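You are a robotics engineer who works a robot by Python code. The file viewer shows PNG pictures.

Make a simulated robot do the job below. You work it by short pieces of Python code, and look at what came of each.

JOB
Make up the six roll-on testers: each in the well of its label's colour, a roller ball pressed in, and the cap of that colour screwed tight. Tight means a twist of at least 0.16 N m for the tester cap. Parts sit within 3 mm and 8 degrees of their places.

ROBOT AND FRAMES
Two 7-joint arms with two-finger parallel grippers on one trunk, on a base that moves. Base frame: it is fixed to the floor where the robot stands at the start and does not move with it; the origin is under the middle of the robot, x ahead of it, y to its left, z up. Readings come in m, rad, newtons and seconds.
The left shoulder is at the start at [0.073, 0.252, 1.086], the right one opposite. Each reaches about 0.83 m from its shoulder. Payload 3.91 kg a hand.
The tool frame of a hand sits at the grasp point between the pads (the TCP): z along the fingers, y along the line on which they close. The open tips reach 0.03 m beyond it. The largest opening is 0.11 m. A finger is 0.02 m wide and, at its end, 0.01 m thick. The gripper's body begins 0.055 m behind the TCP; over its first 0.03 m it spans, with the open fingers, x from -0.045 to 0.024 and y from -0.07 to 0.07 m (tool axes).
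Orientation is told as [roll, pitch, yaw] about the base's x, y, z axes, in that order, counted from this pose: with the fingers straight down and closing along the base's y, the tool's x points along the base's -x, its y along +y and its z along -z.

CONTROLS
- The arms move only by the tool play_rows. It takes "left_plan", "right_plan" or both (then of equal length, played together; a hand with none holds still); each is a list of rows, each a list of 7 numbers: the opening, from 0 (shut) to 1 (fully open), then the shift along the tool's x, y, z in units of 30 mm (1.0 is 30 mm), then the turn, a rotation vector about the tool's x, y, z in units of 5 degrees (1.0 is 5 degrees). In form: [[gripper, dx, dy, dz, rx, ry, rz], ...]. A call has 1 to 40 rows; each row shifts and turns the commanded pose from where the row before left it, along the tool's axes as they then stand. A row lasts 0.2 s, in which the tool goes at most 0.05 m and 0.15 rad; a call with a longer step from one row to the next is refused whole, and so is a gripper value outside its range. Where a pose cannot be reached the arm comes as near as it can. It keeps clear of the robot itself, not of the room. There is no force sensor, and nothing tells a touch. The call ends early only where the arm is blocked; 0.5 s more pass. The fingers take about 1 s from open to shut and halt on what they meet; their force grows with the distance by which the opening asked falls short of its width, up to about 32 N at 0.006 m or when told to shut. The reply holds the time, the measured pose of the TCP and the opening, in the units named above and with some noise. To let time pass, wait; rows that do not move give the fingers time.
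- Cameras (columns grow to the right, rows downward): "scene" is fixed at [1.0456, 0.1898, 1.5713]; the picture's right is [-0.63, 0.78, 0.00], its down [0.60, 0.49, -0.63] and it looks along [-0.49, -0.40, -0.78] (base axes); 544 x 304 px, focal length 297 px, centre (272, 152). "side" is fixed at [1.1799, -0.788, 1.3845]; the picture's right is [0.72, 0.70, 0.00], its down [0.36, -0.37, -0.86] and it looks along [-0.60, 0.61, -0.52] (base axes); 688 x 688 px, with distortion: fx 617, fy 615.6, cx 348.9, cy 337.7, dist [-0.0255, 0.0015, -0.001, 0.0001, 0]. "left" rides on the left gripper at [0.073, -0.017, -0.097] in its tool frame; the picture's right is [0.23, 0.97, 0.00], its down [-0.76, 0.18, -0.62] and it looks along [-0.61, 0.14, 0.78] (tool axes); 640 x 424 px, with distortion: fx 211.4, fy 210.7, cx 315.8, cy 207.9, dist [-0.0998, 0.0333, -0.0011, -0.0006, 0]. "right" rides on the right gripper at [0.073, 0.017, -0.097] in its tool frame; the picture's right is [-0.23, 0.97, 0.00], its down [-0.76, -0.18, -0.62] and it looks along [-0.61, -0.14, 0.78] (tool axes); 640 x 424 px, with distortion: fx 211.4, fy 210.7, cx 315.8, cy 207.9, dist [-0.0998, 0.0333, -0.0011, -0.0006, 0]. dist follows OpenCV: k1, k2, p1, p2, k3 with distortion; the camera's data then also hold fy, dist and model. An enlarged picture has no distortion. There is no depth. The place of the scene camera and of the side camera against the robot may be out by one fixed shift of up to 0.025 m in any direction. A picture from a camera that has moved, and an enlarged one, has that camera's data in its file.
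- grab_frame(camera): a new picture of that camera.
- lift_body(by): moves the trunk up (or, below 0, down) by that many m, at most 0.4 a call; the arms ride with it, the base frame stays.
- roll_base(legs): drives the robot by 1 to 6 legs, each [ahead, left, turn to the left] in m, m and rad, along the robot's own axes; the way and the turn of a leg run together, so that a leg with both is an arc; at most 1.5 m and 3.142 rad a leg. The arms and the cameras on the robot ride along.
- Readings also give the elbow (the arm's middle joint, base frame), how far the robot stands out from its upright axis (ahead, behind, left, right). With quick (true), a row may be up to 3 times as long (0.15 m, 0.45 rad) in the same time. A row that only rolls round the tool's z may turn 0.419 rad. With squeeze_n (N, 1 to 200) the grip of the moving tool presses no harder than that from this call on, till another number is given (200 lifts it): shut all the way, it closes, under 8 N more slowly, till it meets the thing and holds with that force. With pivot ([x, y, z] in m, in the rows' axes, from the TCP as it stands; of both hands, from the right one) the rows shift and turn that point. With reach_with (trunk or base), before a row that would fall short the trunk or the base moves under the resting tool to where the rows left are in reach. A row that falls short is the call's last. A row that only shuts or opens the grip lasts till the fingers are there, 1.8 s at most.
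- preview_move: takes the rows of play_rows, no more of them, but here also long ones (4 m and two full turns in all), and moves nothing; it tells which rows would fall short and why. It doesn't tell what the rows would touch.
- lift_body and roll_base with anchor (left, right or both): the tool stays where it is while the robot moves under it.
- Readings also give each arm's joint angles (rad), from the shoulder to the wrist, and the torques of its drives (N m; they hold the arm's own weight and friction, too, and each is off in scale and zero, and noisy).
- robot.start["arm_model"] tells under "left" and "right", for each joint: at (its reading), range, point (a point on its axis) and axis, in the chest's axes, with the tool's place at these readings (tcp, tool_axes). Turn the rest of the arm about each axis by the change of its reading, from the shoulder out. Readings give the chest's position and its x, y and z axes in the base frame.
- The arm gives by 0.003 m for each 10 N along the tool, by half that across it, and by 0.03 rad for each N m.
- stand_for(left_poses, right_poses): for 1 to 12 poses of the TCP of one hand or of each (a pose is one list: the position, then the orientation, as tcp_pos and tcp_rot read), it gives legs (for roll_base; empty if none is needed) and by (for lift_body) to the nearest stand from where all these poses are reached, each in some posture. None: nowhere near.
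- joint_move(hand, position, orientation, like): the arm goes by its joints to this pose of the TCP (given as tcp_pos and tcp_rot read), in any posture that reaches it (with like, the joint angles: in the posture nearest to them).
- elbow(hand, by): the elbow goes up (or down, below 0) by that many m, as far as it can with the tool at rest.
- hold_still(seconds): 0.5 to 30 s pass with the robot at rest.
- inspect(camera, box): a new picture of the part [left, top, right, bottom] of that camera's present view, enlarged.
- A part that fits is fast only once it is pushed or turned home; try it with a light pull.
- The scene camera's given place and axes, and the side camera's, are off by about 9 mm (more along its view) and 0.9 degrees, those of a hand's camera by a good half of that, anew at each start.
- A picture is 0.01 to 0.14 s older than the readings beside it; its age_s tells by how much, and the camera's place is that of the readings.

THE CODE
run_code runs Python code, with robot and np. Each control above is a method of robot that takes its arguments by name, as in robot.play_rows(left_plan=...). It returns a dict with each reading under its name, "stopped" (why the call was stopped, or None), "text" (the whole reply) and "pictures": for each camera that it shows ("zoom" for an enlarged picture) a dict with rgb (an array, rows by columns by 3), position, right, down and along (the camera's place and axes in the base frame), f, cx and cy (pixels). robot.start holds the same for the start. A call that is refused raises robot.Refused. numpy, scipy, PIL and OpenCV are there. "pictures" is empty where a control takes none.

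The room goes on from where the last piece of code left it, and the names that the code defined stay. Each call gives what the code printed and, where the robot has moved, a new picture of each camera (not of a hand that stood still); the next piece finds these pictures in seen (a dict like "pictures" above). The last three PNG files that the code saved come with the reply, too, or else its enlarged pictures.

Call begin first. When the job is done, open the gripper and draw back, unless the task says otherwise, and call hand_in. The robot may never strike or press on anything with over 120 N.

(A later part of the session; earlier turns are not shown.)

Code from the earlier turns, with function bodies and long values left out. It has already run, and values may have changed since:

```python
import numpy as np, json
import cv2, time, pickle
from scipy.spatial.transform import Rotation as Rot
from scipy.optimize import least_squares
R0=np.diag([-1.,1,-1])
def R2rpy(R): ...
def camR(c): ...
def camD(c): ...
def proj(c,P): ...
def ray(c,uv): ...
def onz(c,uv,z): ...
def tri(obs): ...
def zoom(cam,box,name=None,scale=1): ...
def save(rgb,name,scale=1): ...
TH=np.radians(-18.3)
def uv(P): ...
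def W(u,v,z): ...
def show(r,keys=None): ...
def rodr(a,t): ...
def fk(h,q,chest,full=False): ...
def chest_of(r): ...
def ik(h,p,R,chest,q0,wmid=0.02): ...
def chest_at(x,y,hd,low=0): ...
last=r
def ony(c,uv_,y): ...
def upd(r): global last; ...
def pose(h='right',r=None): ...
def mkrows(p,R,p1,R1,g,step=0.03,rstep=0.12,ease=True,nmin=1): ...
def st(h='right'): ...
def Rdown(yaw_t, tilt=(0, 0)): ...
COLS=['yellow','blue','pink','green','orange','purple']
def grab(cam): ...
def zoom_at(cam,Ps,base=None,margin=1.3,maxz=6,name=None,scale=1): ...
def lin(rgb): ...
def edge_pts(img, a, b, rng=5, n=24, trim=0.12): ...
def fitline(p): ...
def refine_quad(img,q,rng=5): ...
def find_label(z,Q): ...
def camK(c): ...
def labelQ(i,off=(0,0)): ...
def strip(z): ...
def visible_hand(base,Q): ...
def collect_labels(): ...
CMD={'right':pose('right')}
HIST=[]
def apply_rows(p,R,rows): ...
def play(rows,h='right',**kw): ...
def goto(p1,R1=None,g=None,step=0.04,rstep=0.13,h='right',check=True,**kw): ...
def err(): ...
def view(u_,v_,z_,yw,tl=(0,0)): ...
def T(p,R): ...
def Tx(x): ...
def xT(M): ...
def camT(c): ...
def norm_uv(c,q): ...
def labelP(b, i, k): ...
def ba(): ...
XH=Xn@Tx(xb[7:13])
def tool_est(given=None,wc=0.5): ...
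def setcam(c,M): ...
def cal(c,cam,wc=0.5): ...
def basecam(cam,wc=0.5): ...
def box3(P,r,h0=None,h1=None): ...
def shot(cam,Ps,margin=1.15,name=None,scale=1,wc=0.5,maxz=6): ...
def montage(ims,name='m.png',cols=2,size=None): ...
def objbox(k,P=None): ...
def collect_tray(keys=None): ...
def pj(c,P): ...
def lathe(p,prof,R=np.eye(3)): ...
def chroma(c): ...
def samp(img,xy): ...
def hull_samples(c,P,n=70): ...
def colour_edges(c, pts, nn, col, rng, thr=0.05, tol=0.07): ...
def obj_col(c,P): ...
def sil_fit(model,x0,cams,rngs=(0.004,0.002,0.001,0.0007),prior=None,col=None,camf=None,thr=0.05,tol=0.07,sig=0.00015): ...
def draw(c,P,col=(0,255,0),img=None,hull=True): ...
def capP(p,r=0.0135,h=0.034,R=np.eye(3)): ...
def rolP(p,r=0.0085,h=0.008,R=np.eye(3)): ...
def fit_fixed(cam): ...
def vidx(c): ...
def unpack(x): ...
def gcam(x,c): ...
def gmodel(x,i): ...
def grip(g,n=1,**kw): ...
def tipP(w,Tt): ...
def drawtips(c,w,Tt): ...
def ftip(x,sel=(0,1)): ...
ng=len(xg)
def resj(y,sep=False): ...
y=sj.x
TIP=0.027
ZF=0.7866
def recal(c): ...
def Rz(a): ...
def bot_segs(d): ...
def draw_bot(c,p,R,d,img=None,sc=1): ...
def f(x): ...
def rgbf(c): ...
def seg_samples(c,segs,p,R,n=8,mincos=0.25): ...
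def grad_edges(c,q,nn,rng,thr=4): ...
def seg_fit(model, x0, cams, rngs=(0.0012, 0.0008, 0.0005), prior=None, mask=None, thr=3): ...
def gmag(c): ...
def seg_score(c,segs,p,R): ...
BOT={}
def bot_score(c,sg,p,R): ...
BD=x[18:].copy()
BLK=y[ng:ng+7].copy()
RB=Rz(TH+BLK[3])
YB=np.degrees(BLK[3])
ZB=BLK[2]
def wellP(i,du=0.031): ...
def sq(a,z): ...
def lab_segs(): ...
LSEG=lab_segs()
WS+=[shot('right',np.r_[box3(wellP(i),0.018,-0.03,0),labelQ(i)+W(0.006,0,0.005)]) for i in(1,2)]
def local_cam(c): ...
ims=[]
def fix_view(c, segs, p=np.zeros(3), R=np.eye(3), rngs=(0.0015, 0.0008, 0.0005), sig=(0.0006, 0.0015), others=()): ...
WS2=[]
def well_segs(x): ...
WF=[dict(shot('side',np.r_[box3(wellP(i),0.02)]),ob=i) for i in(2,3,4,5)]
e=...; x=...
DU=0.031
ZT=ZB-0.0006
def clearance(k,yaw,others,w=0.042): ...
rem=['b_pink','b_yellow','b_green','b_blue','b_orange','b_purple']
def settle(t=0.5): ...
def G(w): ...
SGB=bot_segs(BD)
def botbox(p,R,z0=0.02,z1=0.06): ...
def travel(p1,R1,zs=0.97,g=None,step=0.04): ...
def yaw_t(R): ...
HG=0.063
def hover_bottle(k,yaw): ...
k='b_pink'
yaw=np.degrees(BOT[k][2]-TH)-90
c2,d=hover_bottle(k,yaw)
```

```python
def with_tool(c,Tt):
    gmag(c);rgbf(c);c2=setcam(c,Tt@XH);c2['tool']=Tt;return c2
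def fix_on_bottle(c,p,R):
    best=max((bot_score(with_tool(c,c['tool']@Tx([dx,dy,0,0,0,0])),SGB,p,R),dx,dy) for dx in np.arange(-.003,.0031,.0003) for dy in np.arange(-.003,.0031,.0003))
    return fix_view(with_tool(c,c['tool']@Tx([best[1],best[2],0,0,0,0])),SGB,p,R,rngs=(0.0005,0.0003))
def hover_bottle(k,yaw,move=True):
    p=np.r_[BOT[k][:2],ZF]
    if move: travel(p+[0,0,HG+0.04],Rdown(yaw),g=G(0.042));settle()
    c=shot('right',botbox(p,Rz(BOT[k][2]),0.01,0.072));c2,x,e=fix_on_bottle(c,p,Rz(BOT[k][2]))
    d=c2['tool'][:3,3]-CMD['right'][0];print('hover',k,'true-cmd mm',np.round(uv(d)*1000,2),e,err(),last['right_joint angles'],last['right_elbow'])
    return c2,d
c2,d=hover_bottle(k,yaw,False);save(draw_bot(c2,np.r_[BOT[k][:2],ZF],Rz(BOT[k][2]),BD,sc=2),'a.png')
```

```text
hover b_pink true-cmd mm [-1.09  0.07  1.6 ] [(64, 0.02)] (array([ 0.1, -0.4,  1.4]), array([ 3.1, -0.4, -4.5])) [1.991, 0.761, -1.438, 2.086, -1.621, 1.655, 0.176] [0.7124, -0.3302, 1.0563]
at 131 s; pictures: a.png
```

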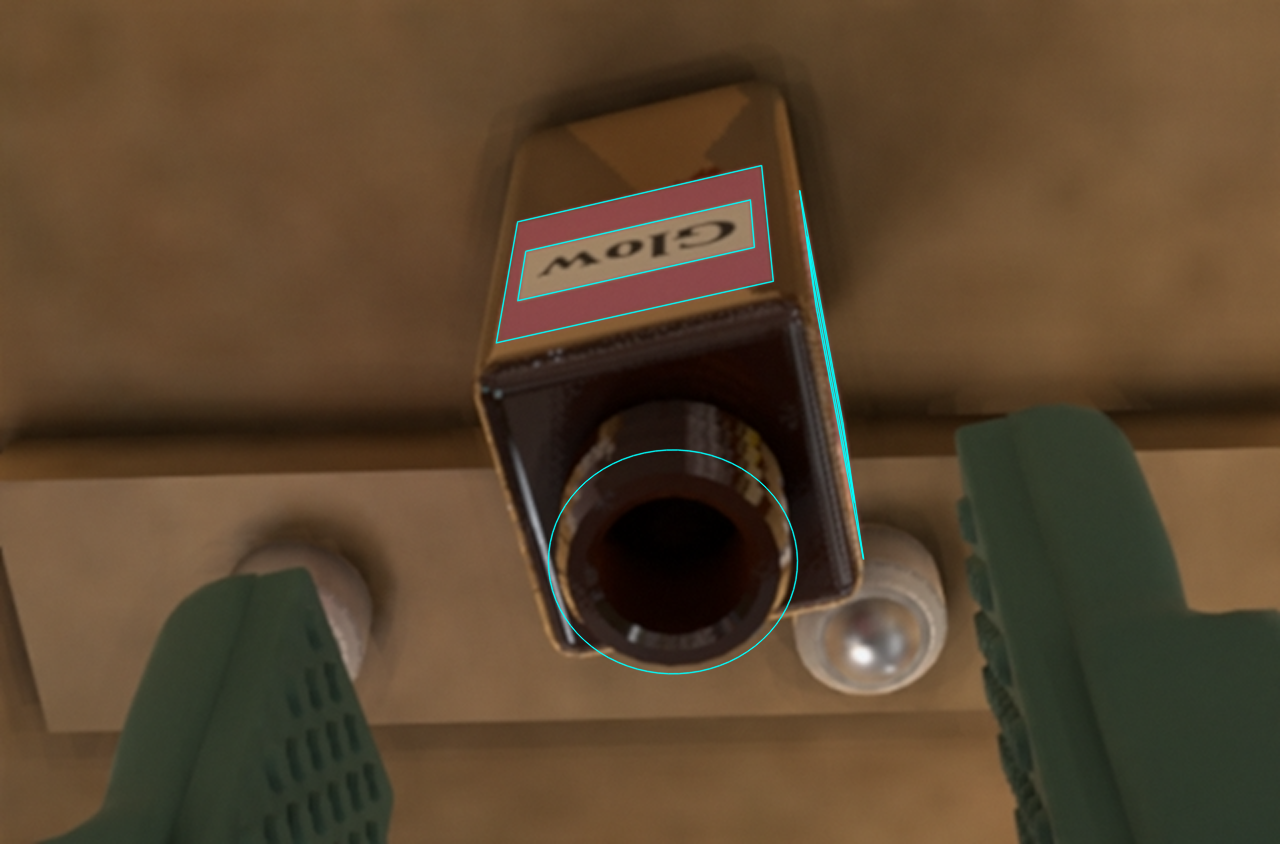

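```python
def inhand_bottle(guess):
    # pose of the bottle in the tool frame from the hand camera
    Tt=tool_est();Tb=Tt@guess;c=shot('right',botbox(Tb[:3,3],Tb[:3,:3],0.0,0.072));Tt=c['tool']
    def pr(x): M=Tt@Tx(x)@guess;return M[:3,3],M[:3,:3]
    best=max((bot_score(c,SGB,*pr([dx,dy,0,0,0,0])),dx,dy) for dx in np.arange(-.003,.0031,.0003) for dy in np.arange(-.0012,.0013,.0003))
    x,e=seg_fit(lambda x,c_:(SGB,*pr(x)),[best[1],best[2],0,0,0,0],[c],rngs=(0.0006,0.0004,0.0003),prior=lambda x:np.array(x)/[.002,.001,.001,.01,.015,.01])
    return Tx(x)@guess,x,e,c
def pick_bottle(k,d):
    p=np.r_[BOT[k][:2],ZF];R=CMD['right'][1]
    goto(p+[0,0,HG]-d,R,step=0.012)
    w=grip(0,squeeze_n=16);w=grip(0,2);print('width',w,err())
    goto(p+[0,0,HG+0.025]-d,R,step=0.008);settle()
    guess=T([0,0,HG],R0.copy())
    Hb,x,e,c=inhand_bottle(guess);print('in hand',np.round(x*1000,2),e,last['right_grip_width'])
    return Hb,c
Hb,c=pick_bottle(k,d)
M=c['tool']@Hb;cs=shot('side',botbox(M[:3,3],M[:3,:3],-0.02,0.08))
montage([draw_bot(c,M[:3,3],M[:3,:3],BD),draw_bot(cs,M[:3,3],M[:3,:3],BD)],size=600)
```

```text
width 0.0254 (array([-0.3,  0.4,  0.9]), array([ 4.1, -0.2, -4.5]))
in hand [ 0.05 -0.02 -1.79 -0.56 -4.87 -3.63] [(63, 0.02)] 0.0254
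at 137 s; pictures: scene, right, side, m.png
```

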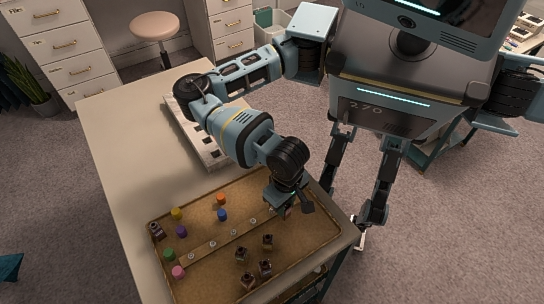

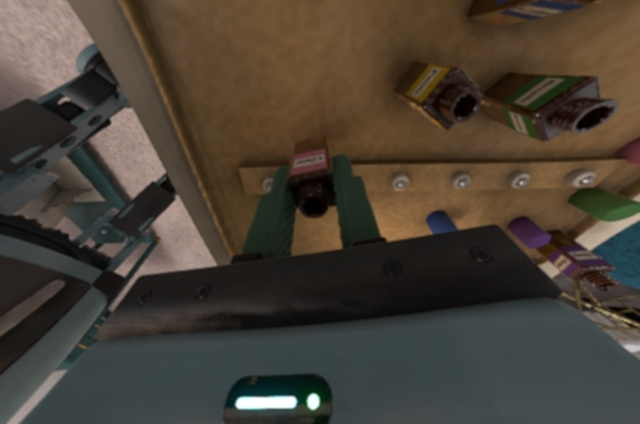

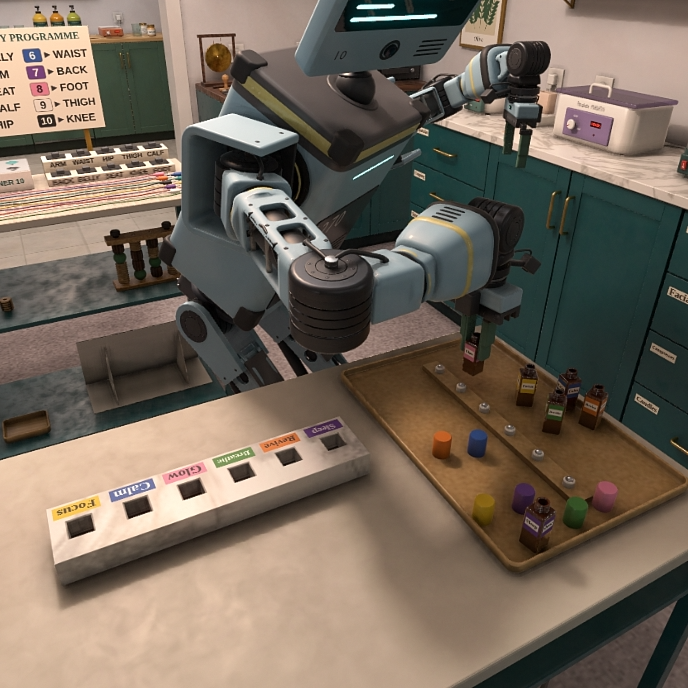

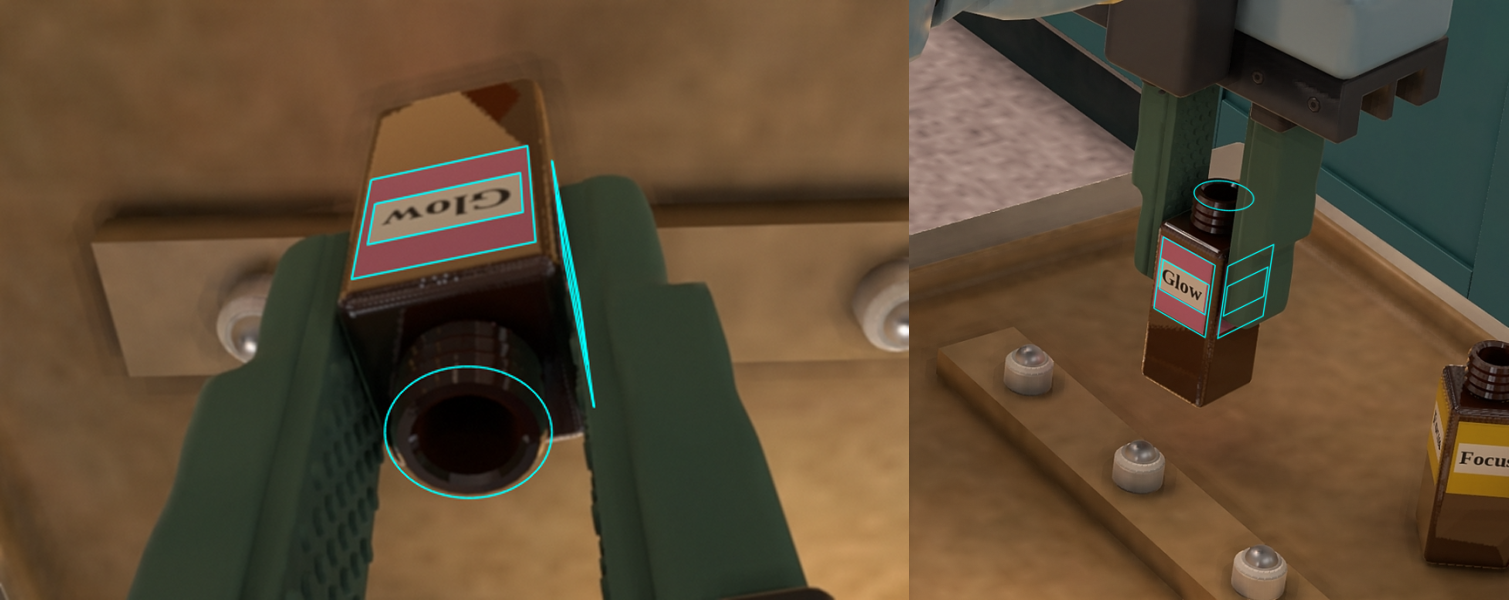

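```python
WELL={c_:wellP(i,DU)*[1,1,0]+[0,0,ZT] for i,c_ in enumerate(COLS)};DEPTH=0.0237
def finger_mask(Tt,w):
    # pixels hidden by fingers / hand body in a fixed view
    def boxes():
        B=[]
        for b in(-1,1):
            B.append([(a,b*y_,z_) for a in(-.0108,.0108) for y_ in(w/2,w/2+.0115) for z_ in(-0.06,TIP+.001)])
            B.append([(a,b*y_,z_) for a in(-.0108,.0108) for y_ in(w/2,w/2+.017) for z_ in(-0.06,0.008)])
        B.append([(a,b,z_) for a in(-.026,.026) for b in(-.072,.072) for z_ in(-0.053,-0.2)]);B.append([(a,b,z_) for a in(-.047,0) for b in(-.02,.02) for z_ in(-0.053,-0.1)])
        return [np.array(b)@Tt[:3,:3].T+Tt[:3,3] for b in B]
    BX=boxes()
    def m(c,q):
        ok=np.ones(len(q),bool)
        if c['cam']=='right': return ok
        side=np.sign((c['position']-Tt[:3,3])@Tt[:3,1])
        for j,B in enumerate(BX):
            if j<4 and (-1 if j<2 else 1)!=side: continue
            hl=cv2.convexHull(pj(c,B).astype(np.float32));ok&=np.array([cv2.pointPolygonTest(hl,(float(a),float(b)),True)<-2 for a,b in q])
        return ok
    return m
def measure_at_well(col,Hb,wc=0.5):
    i=COLS.index(col);Tt0=tool_est(None,wc);M=Tt0@Hb;bx=botbox(M[:3,3],M[:3,:3],0,0.06)
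    LQ=np.array([labelP(BLK,i,k_) for k_ in range(4)])
    cb=shot('right',bx,wc=wc);cl=shot('right',np.r_[LQ,box3(WELL[col],0.016,0,0)],margin=1.5,wc=wc);Tt=cb['tool']
    cs=shot('side',bx);cc=shot('scene',bx)
    sgl=LSEG[max(0,4*i-4):4*i+8].copy();p0=sgl[:,0].mean(0);sgl[:,:2]-=p0
    Ti=np.linalg.inv(Tt)
    def model(x,c):
        if c.get('role')=='lab':
            M=Tt@np.linalg.inv(Tx(x[:6]))@Ti;return sgl,M[:3,:3]@p0+M[:3,3],M[:3,:3]
        M=Tt@Tx(x[6:])@Hb if c['cam']=='right' else Tt@Tx(x[:6])@Tx(x[6:])@Hb
        return SGB,M[:3,3],M[:3,:3]
    cl=with_tool(cl,Tt);cl['role']='lab'
    pri=lambda x:2*np.array(x)/np.array([.0006]*3+[.0015]*3+[.001,.0003,.001,.004,.008,.004])
    x,e=seg_fit(model,np.zeros(12),[cl,cb],rngs=(0.002,0.001,0.0005),prior=pri)
    msk=finger_mask(Tt@Tx(x[:6]),last['right_grip_width'])
    x1=x.copy()
    best=max((sum(bot_score(c,*model(x+np.r_[0,0,0,0,0,0,-.6*t,0,.8*t,0,0,0],c)) for c in(cs,cc)),t) for t in np.arange(-.003,.0031,.0003));x[6]+=-.6*best[1];x[8]+=.8*best[1]
    x,e=seg_fit(model,x,[cl,cb,cs,cc],rngs=(0.0006,0.0004),prior=pri,mask=msk)
    Tt2=Tt@Tx(x[:6]);Hb2=Tx(x[6:])@Hb;M=Tt2@Hb2
    off=RB.T@(M[:3,3]-WELL[col]);tilt=RB.T@M[:3,2];yw=(np.degrees(np.arctan2(M[1,0],M[0,0])-TH-BLK[3])+45)%90-45
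    print(col,'bottom-well mm',np.round(off*1000,2),'tilt deg',np.round(np.degrees(tilt[:2]),2),'yaw',round(yw,2),e,'dx',np.round(x*1000,1),'t',round(best[1]*1000,1))
    ims=[draw_bot(with_tool(cb,Tt2),M[:3,3],M[:3,:3],BD),draw_bot(cs,M[:3,3],M[:3,:3],BD),draw(with_tool(cl,Tt2),LQ,(0,255,255),None,False),draw_bot(cc,M[:3,3],M[:3,:3],BD)]
    return Tt2,Hb2,ims
def aim(Tt2,Hobj,Mgoal):
    # commanded pose that brings the held thing to Mgoal
    Tc=T(*CMD['right']);Tn=Mgoal@np.linalg.inv(Hobj)@np.linalg.inv(Tt2)@Tc;return Tn[:3,3],Tn[:3,:3]
def well_goal(col,Hb,yaw,z):
    R=Rdown(yaw+YB)@R0;return T(WELL[col]+[0,0,z],R)
col='pink';wy=0
Mg=well_goal(col,Hb,wy,0.008);Tn=Mg@np.linalg.inv(Hb)
travel(Tn[:3,3],Tn[:3,:3],step=0.03);settle();print(err(),last['right_joint angles'],last['right_elbow'])
Tt2,Hb,ims=measure_at_well(col,Hb);montage(ims,size=500)
```

```text
(array([ 1.2,  0.2, -0.6]), array([-0.4, -0.9, -3.8])) [2.023, 2.161, -1.559, 2.058, -1.555, 1.503, -2.63] [0.3376, -0.5375, 1.1005]
pink bottom-well mm [1.41 0.33 7.66] tilt deg [ 0.1  -0.12] yaw -0.15 [(72, 0.02), (64, 0.01), (64, 0.03), (0, None)] dx [-0.5  0.1  0.1 -2.8 -0.2  1.2 -0.1  0.1  0.1  0.9  2.4 -0.3] t -0.3
at 146 s; pictures: scene, right, side, m.png
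```

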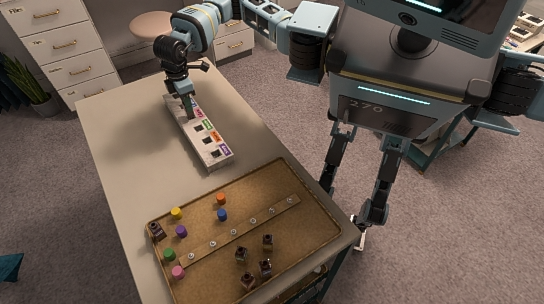

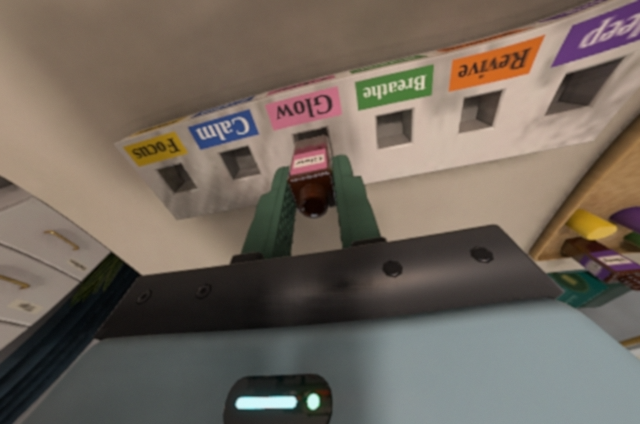

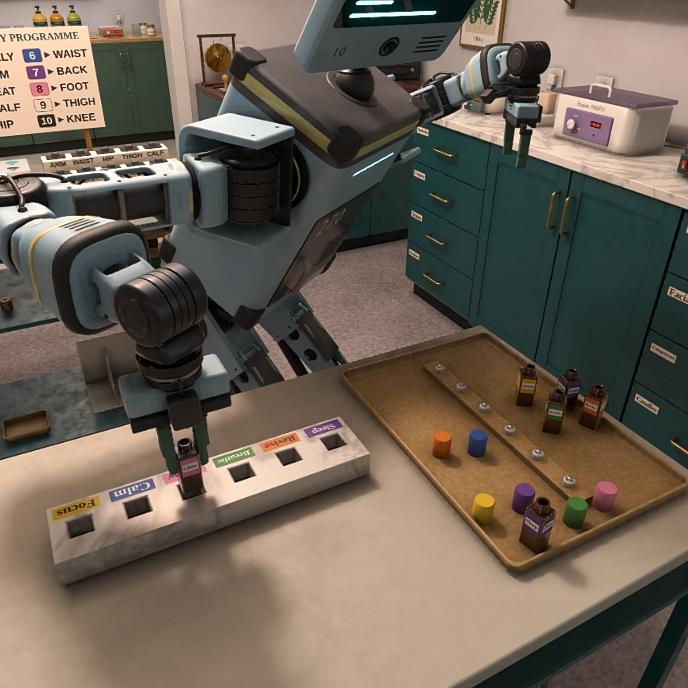

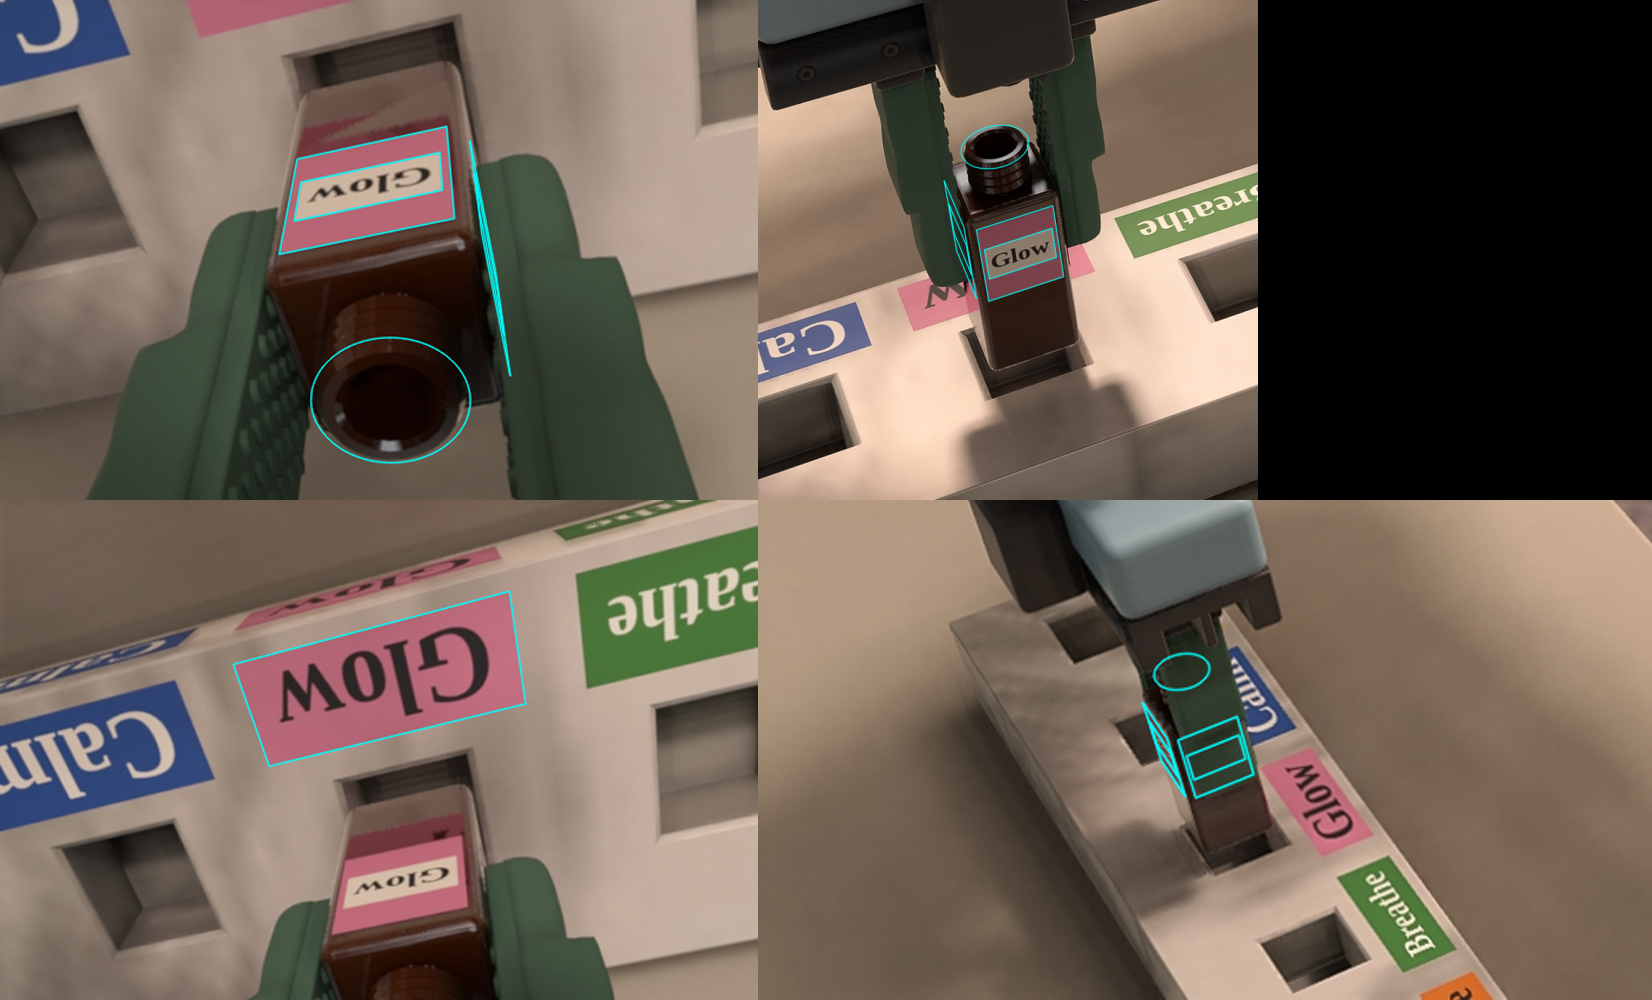

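```python
goto(*aim(Tt2,Hb,well_goal(col,Hb,wy,0.002)),step=0.004);settle();print(err())
Tt2,Hb,ims=measure_at_well(col,Hb,wc=0.3);montage(ims[:2],size=500)
```

```text
(array([0.1, 1.8, 1.1]), array([ 2.6, -0.1,  0.6]))
pink bottom-well mm [-0.38  0.43  2.47] tilt deg [ 0.07 -0.09] yaw 0.33 [(70, 0.02), (64, 0.01), (64, 0.03), (0, None)] dx [-0.6 -0.4  0.5 -2.7 -0.2 -2.1 -0.   0.   0.   0.2  0.5  0.2] t -0.3
at 147 s; pictures: scene, right, side, m.png
```

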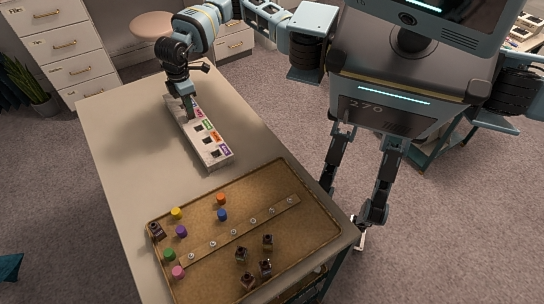

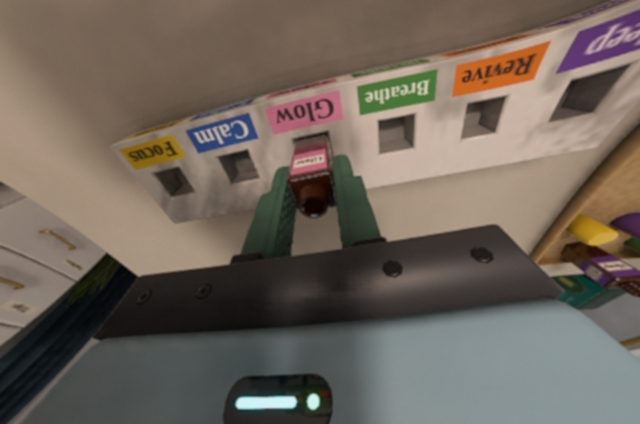

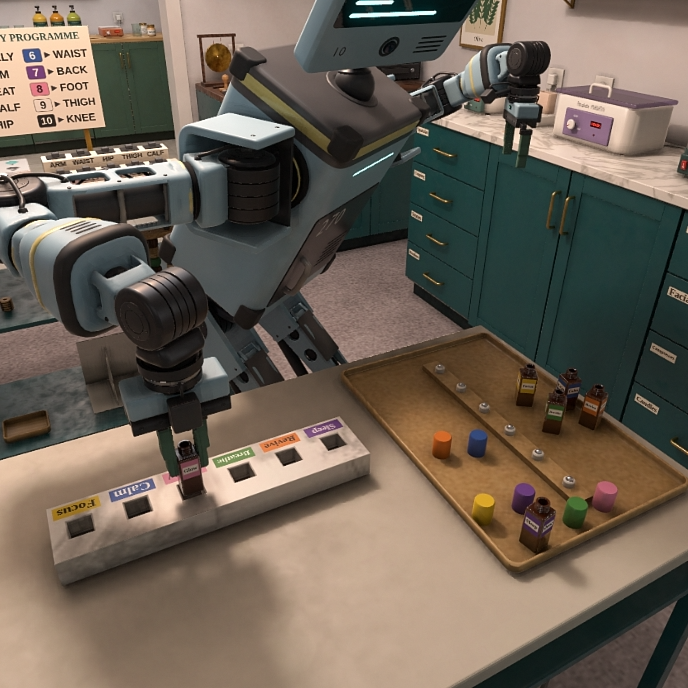

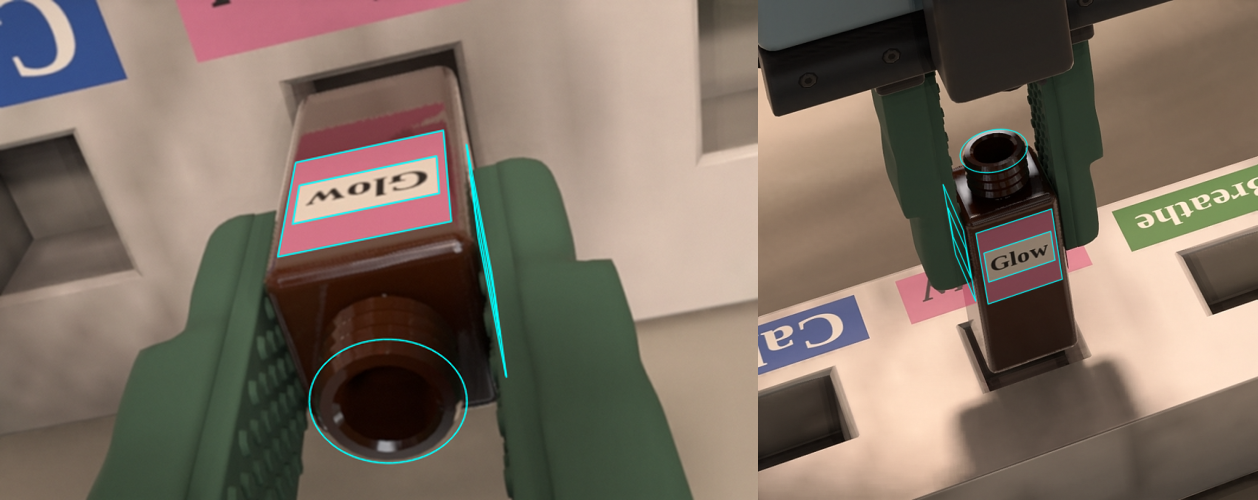

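```python
def down(dz,step=0.004,**kw):
    p,R=CMD['right'];return goto(p-[0,0,dz],R,step=step,check=False,**kw)
p_,R_=aim(Tt2,Hb,well_goal(col,Hb,wy,0.001));p_[:2]=(p_[:2]+CMD['right'][0][:2])/2;goto(p_,CMD['right'][1],step=0.004)
down(0.007,0.002);settle();print(err(),last['right_joint torques'])
Tt2,Hb,ims=measure_at_well(col,Hb,wc=0.3)
zb=(Tt2@Hb)[2,3]-ZT
if zb<-0.004:
    down(zb+DEPTH-0.001,0.004);settle();print(err(),last['right_joint torques'])
    Tt2,Hb,ims=measure_at_well(col,Hb,wc=0.3)
montage(ims[:2],size=500)
```

```text
(array([ 1.4,  1.3, -1.4]), array([ 2.6, -0.1,  0.6])) [-1.04, 1.37, 7.35, 0.42, 0.05, 0.04, -0.06]
pink bottom-well mm [ 0.66 -0.27 -6.17] tilt deg [ 0.03 -0.01] yaw 0.27 [(70, 0.02), (64, 0.01), (64, 0.03), (0, None)] dx [-0.8 -0.5 -0.5 -1.6 -0.1 -1.6 -0.  -0.   0.1  0.2 -0.6  0.7] t -0.3
(array([ 1.7,  0.7, -0. ]), array([ 2.6, -0.1,  0.6])) [-1.09, 1.87, 7.43, 0.45, 0.04, 0.03, -0.05]
pink bottom-well mm [  0.22  -0.66 -22.49] tilt deg [0.11 0.05] yaw 0.18 [(68, 0.02), (64, 0.02), (64, 0.02), (0, None)] dx [-0.  -0.7 -0.2 -0.7 -0.1 -1.6  0.  -0.  -0.1 -0.   1.2  1.1] t -0.3
at 152 s; pictures: scene, right, side, m.png
```

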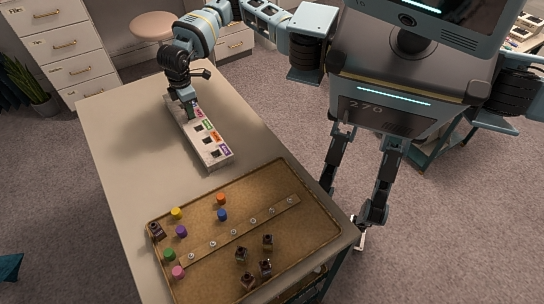

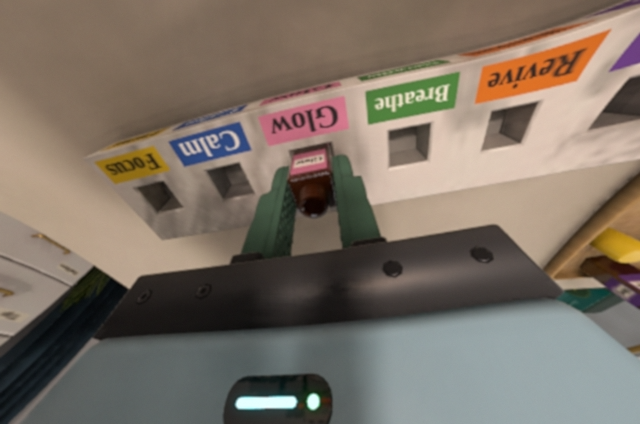

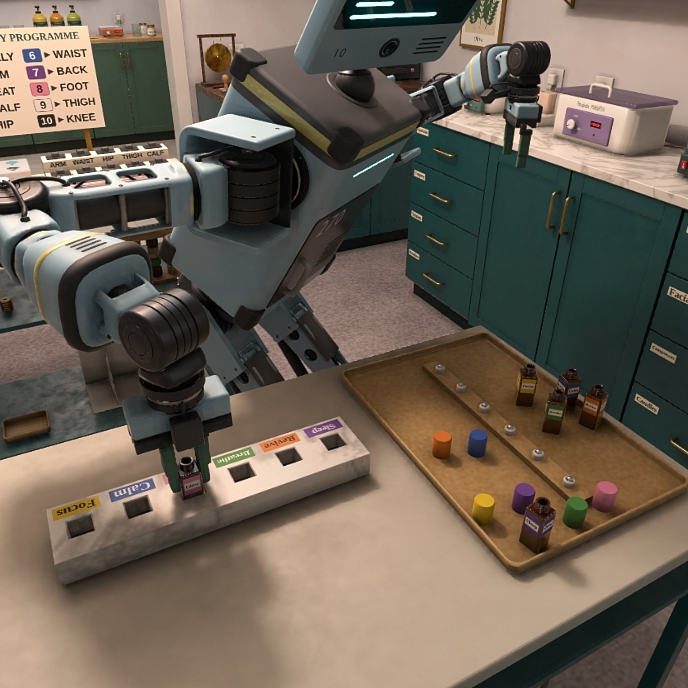

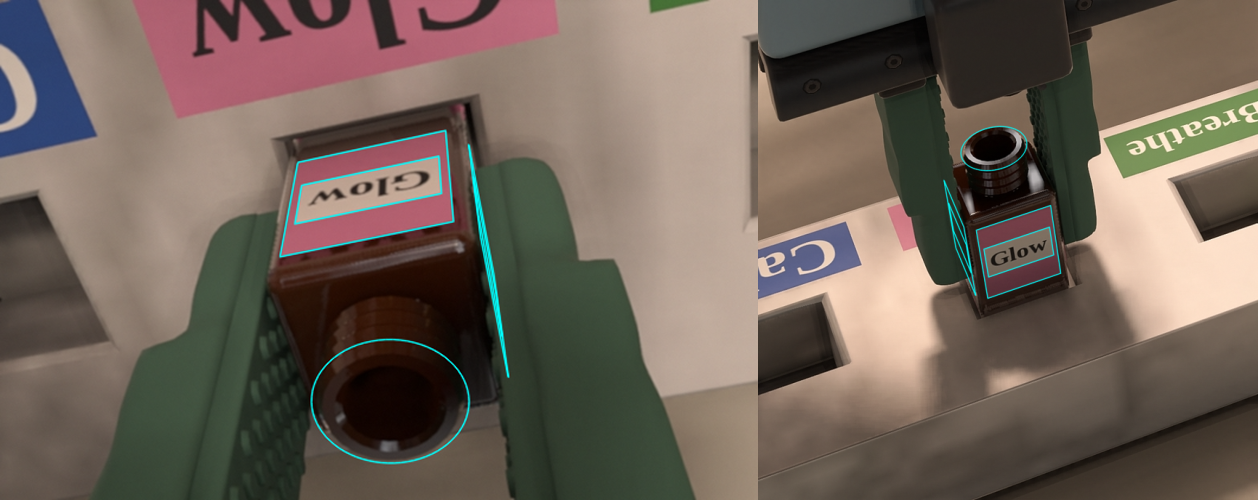

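```python
def measure_seated(col,hand=True,z0=None):
    i=COLS.index(col);p=WELL[col]-[0,0,DEPTH];bx=botbox(p,RB,0.02,0.072)
    cs=[shot('side',bx),shot('scene',bx)]
    x,e=seg_fit(lambda x,c:(SGB,p+RB@x[:3],RB@Rot.from_rotvec(x[3:]).as_matrix()),np.zeros(6),cs,rngs=(0.0008,0.0006,0.0004),prior=lambda x:np.array(x)/[.0005,.0005,.002,.01,.01,.03])
    R=RB@Rot.from_rotvec(x[3:]).as_matrix();pp=p+RB@x[:3]
    print(col,'seated',np.round(x[:3]*1000,2),np.round(np.degrees(x[3:]),2),e,'mouth off',np.round(RB.T@(pp+R[:,2]*0.07-WELL[col])*1000,2))
    return T(pp,R),[draw_bot(c,pp,R,BD) for c in cs]
down(0.0012,0.002);grip(G(0.042));print(last['right_grip_width']);down(-0.06,0.02)
travel(W(0.80,-0.40,0.99),Rdown(-30));settle()
Ms,ims=measure_seated('pink');montage(ims,size=600)
```

```text
0.0423
pink seated [ 0.24 -0.68  0.07] [-0.01  0.05  0.45] [(64, 0.02), (64, 0.04)] mouth off [ 0.3  -0.67 46.37]
at 158 s; pictures: scene, right, side, m.png
```

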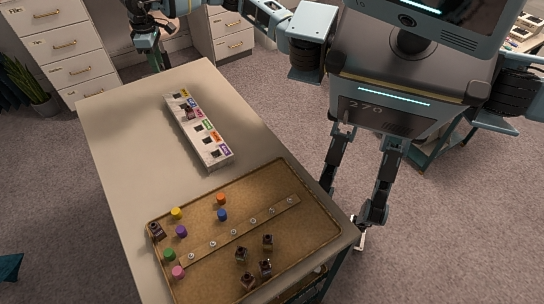

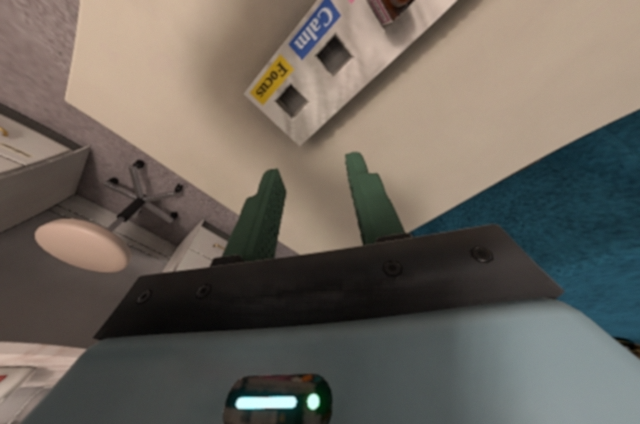

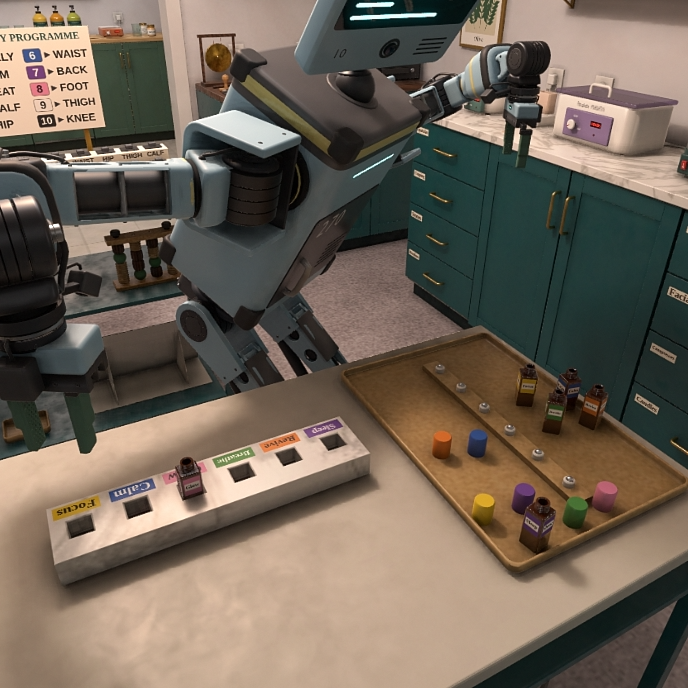

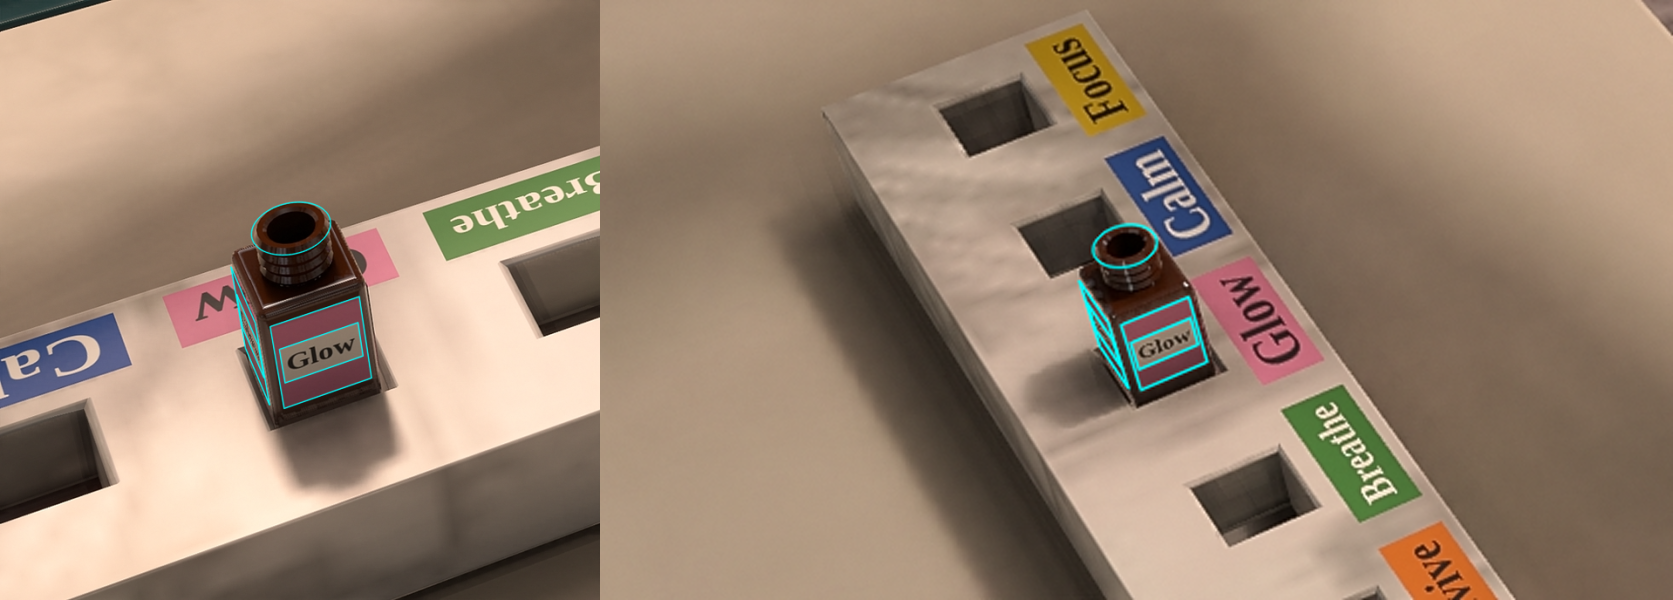

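```python
def fetch_bottle(col,yaw_add,wy):
    k='b_'+col;yaw=np.degrees(BOT[k][2]-TH)+yaw_add
    c2,d=hover_bottle(k,yaw);d[2]*=0.3
    assert np.abs(d).max()<0.004
    Hb,c=pick_bottle(k,d)
    assert 0.023<last['right_grip_width']<0.027
    Tn=well_goal(col,Hb,wy,0.008)@np.linalg.inv(Hb)
    travel(Tn[:3,3],Tn[:3,:3],step=0.03);settle();print(err(),last['right_joint angles'],last['right_elbow'])
    return measure_at_well(col,Hb)
def blend_aim(Tt2,H,Mg,k=0.6):
    # part of the arm's error is drawn anew on each move: correct only part of what was seen
    p1,R1=aim(Tt2,H,Mg);Tn=Mg@np.linalg.inv(H)
    return p1*k+Tn[:3,3]*(1-k),Tn[:3,:3]@Rot.from_rotvec(k*Rot.from_matrix(Tn[:3,:3].T@R1).as_rotvec()).as_matrix()
def insert_bottle(col,wy,Tt2,Hb):
    for it in range(4):
        goto(*blend_aim(Tt2,Hb,well_goal(col,Hb,wy,0.002),0.7),step=0.004);settle()
        Tt2,Hb,ims=measure_at_well(col,Hb,wc=0.4);off=RB.T@((Tt2@Hb)[:3,3]-WELL[col])
        if np.abs(off[:2]).max()<0.0008: break
    else: raise RuntimeError('not aligned')
    down(0.008,0.002);settle()
    Tt2,Hb,ims=measure_at_well(col,Hb,wc=0.4);zb=(Tt2@Hb)[2,3]-ZT
    assert zb<-0.0035
    down(zb+DEPTH-0.0003,0.004);settle()
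    Tt2,Hb,ims=measure_at_well(col,Hb,wc=0.4);zb=(Tt2@Hb)[2,3]-ZT
    assert zb<-DEPTH+0.002
    grip(G(0.042));down(-0.06,0.02)
    return ims
Tt2,Hb,ims=fetch_bottle('yellow',-90,-90);montage(ims,size=500)
```

```text
hover b_yellow true-cmd mm [-0.6   0.86  0.48] [(64, 0.01)] (array([0.5, 0.7, 1.1]), array([ 3.1, -0.8, -0.1])) [1.986, 0.66, -1.412, 1.723, -1.658, 1.663, 0.691] [0.723, -0.2974, 1.0553]
width 0.0255 (array([ 0.5, -0.7,  0. ]), array([ 3.1, -0.8, -0.1]))
in hand [ 0.56 -0.04  0.65  1.16 -2.13  1.05] [(64, 0.02)] 0.0255
(array([ 1.6,  1.2, -2.3]), array([-1.1, -2.9, -1.7])) [2.046, 2.241, -1.566, 1.705, -1.536, 1.517, -1.499] [0.3115, -0.5314, 1.0927]
yellow bottom-well mm [1.94 1.09 6.18] tilt deg [-0.22  0.04] yaw -0.1 [(29, 0.01), (64, 0.03), (1, 0.06), (64, 0.04)] dx [ 0.8  0.8  0.6 -2.4  0.3  0.5 -0.1  0.   0.3 -0.1 -0.6  0.3] t -0.6
at 180 s; pictures: scene, right, side, m.png
```

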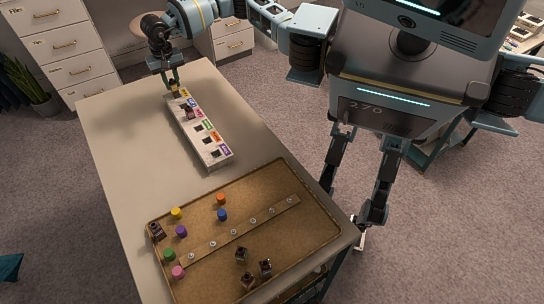

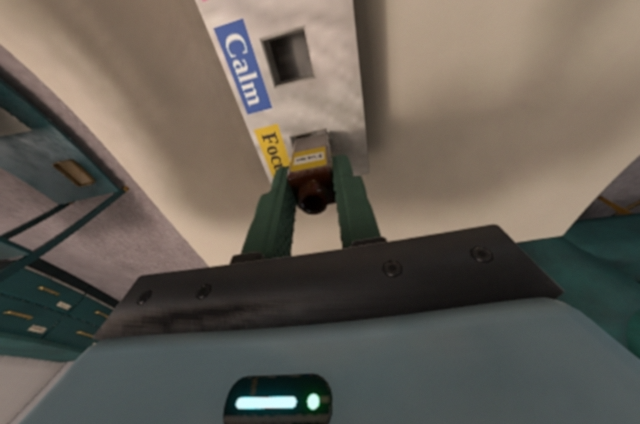

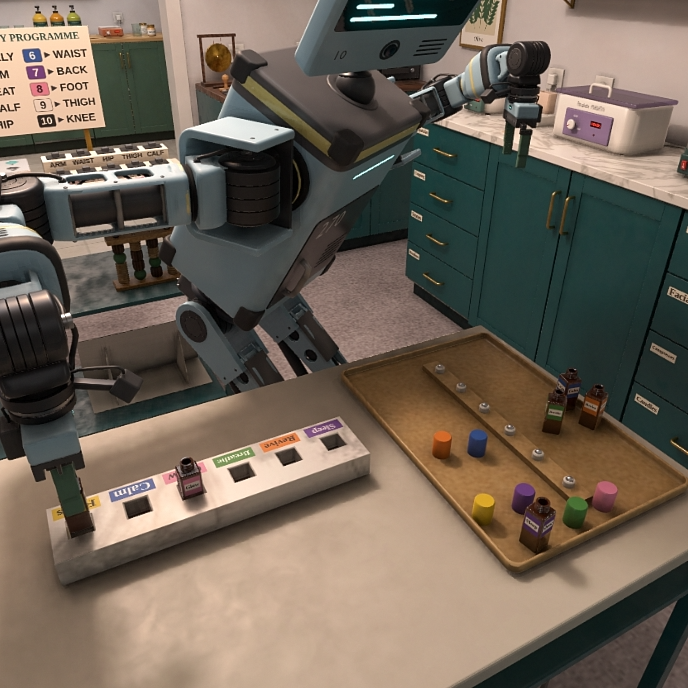

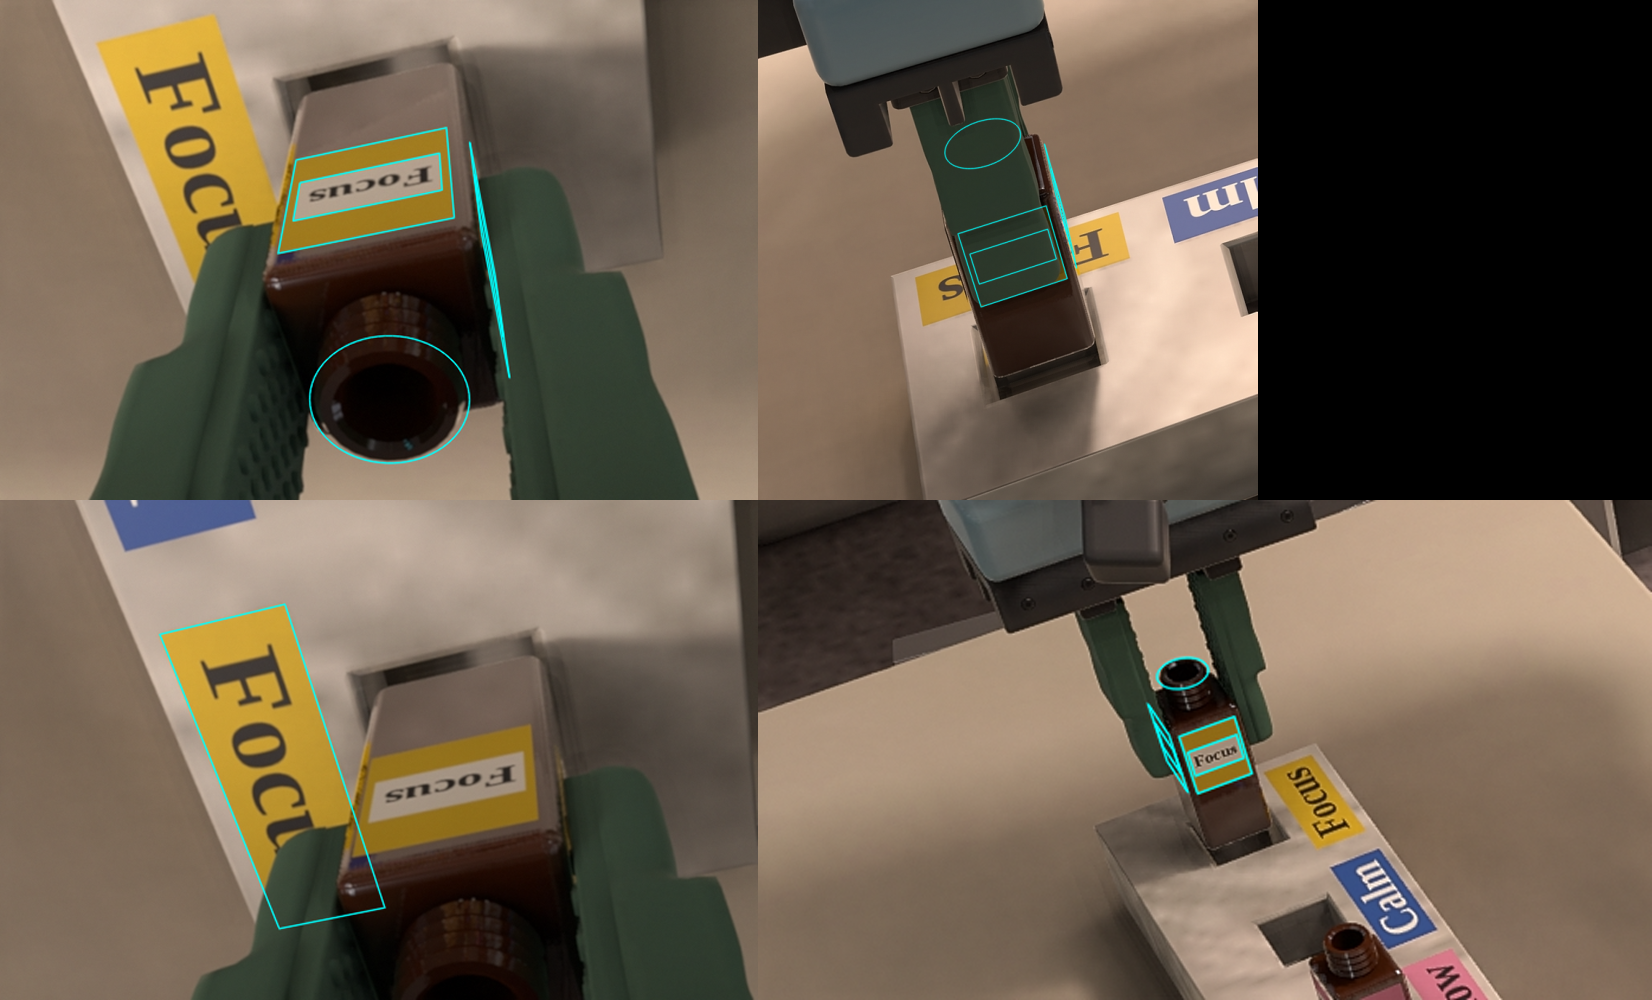

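```python
def recentre(n=60,apply=True):
    H_=HIST[-n:];O=T(W(0.8,-0.05,0.9),np.eye(3));Oi=np.linalg.inv(O)
    def f(x):
        E=O@Tx(x)@Oi;r=[]
        for c,m in H_:
            M=E@T(*c);r.append(np.r_[(M[:3,3]-m[0])/0.0007,Rot.from_matrix(M[:3,:3]@m[1].T).as_rotvec()/0.0025])
        return np.concatenate(r)
    s=least_squares(f,np.zeros(6),loss='soft_l1',x_scale=1e-3);print('recentre',len(H_),np.round(uv(s.x[:3])*1000,2),np.round(uv(s.x[3:])*1000,2),s.fun.reshape(-1,6).std(0))
    if apply:
        E=O@Tx(s.x)@Oi;tr=lambda c:((E@T(*c))[:3,3].copy(),(E@T(*c))[:3,:3].copy())
        CMD['right']=tr(CMD['right']);HIST[:]=[(tr(c),m) for c,m in HIST]
for c_,m in HIST[::2]: print(np.round(uv(c_[0]),2),round(yaw_t(c_[1])),np.round(uv(m[0]-c_[0])*1000,1),np.round(uv(Rot.from_matrix(m[1]@c_[1].T).as_rotvec())*1000,1))
recentre(30,False);recentre(100,False)
```

```text
[ 0.76 -0.1   0.99] 0 [ 1.  -0.1 -0.3] [ 0.   2.  -2.6]
[0.93 0.11 0.95] 0 [ 0.   0.3 -0.6] [ 2.   4.  -2.6]
[0.85 0.25 0.96] 0 [-0.7 -0.4 -0. ] [ 1.  -1.  -1.6]
[0.8  0.27 0.97] 50 [ 1.1 -0.2  0.3] [-1.5  1.3  2.7]
[0.95 0.16 0.96] -110 [ 1.   1.1 -0.4] [ 4.6 -4.9  1.2]
[ 0.78 -0.2   1.  ] -60 [-0.4  1.2 -0.8] [6.2 1.3 2.6]
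[ 0.87 -0.25  0.9 ] -30 [0.9 0.2 1.4] [-1.   6.3  2. ]
[ 0.87 -0.25  0.9 ] -30 [0.6 0.1 1.2] [-2.   4.6  2. ]
[ 0.87 -0.25  0.9 ] -30 [0.7 0.2 1.1] [4.2 3.3 2. ]
[ 0.77 -0.36  0.92] -90 [ 0.5  1.1 -0.4] [ 6.   2.  -1.8]
[0.7  0.21 0.97] -79 [ 1.3  0.9 -0.3] [ 2.4 -1.6 -4.5]
[0.7  0.21 0.85] -79 [-0.3  0.4  0.9] [ 3.1 -0.4 -4.5]
[0.7  0.21 0.85] -79 [-0.3  0.4  0.9] [ 4.1 -0.2 -4.5]
[0.7  0.21 0.97] -79 [ 0.5 -0.4 -0.4] [ 3.1 -0.4 -4.5]
[ 0.77 -0.28  0.89] 1 [ 1.2  0.3 -0.1] [ 1.6 -0.8 -3.8]
[ 0.77 -0.28  0.88] 1 [ 1.2  0.1 -0.4] [ 4.6 -0.1  0.6]
[ 0.77 -0.28  0.86] 1 [ 1.8  0.7 -0. ] [ 2.6 -0.1  0.6]
[ 0.77 -0.28  0.86] 1 [ 1.1  0.  -0.2] [ 2.6 -0.1  0.6]
[ 0.77 -0.28  0.97] 1 [1.7 0.4 0.7] [ 4.6 -0.1  0.6]
[0.78 0.25 0.97] -124 [ 0.1  1.8 -0.5] [ 0.8 -0.6 -2.1]
[0.78 0.25 0.85] -124 [ 0.4 -0.8  0.1] [ 3.1 -0.8 -0.1]
[0.78 0.25 0.85] -124 [ 0.5 -0.7  0. ] [ 3.1 -0.8 -0.1]
[0.78 0.25 0.97] -124 [1.1 0.4 0.2] [ 3.1 -0.8 -0.1]
[ 0.77 -0.41  0.89] -89 [ 1.6  1.2 -2.6] [-1.1 -2.9 -1.7]
recentre 30 [0.67 0.26 0.03] [ 2.12 -0.52 -0.07] [1.0136 1.0069 1.1946 0.7203 0.2812 0.7861]
recentre 47 [ 0.52  0.23 -0.02] [ 1.71 -0.17  0.08] [1.0127 1.0293 1.2369 0.9232 0.8843 0.878 ]
at 180 s; pictures: none, as the robot has not moved
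```

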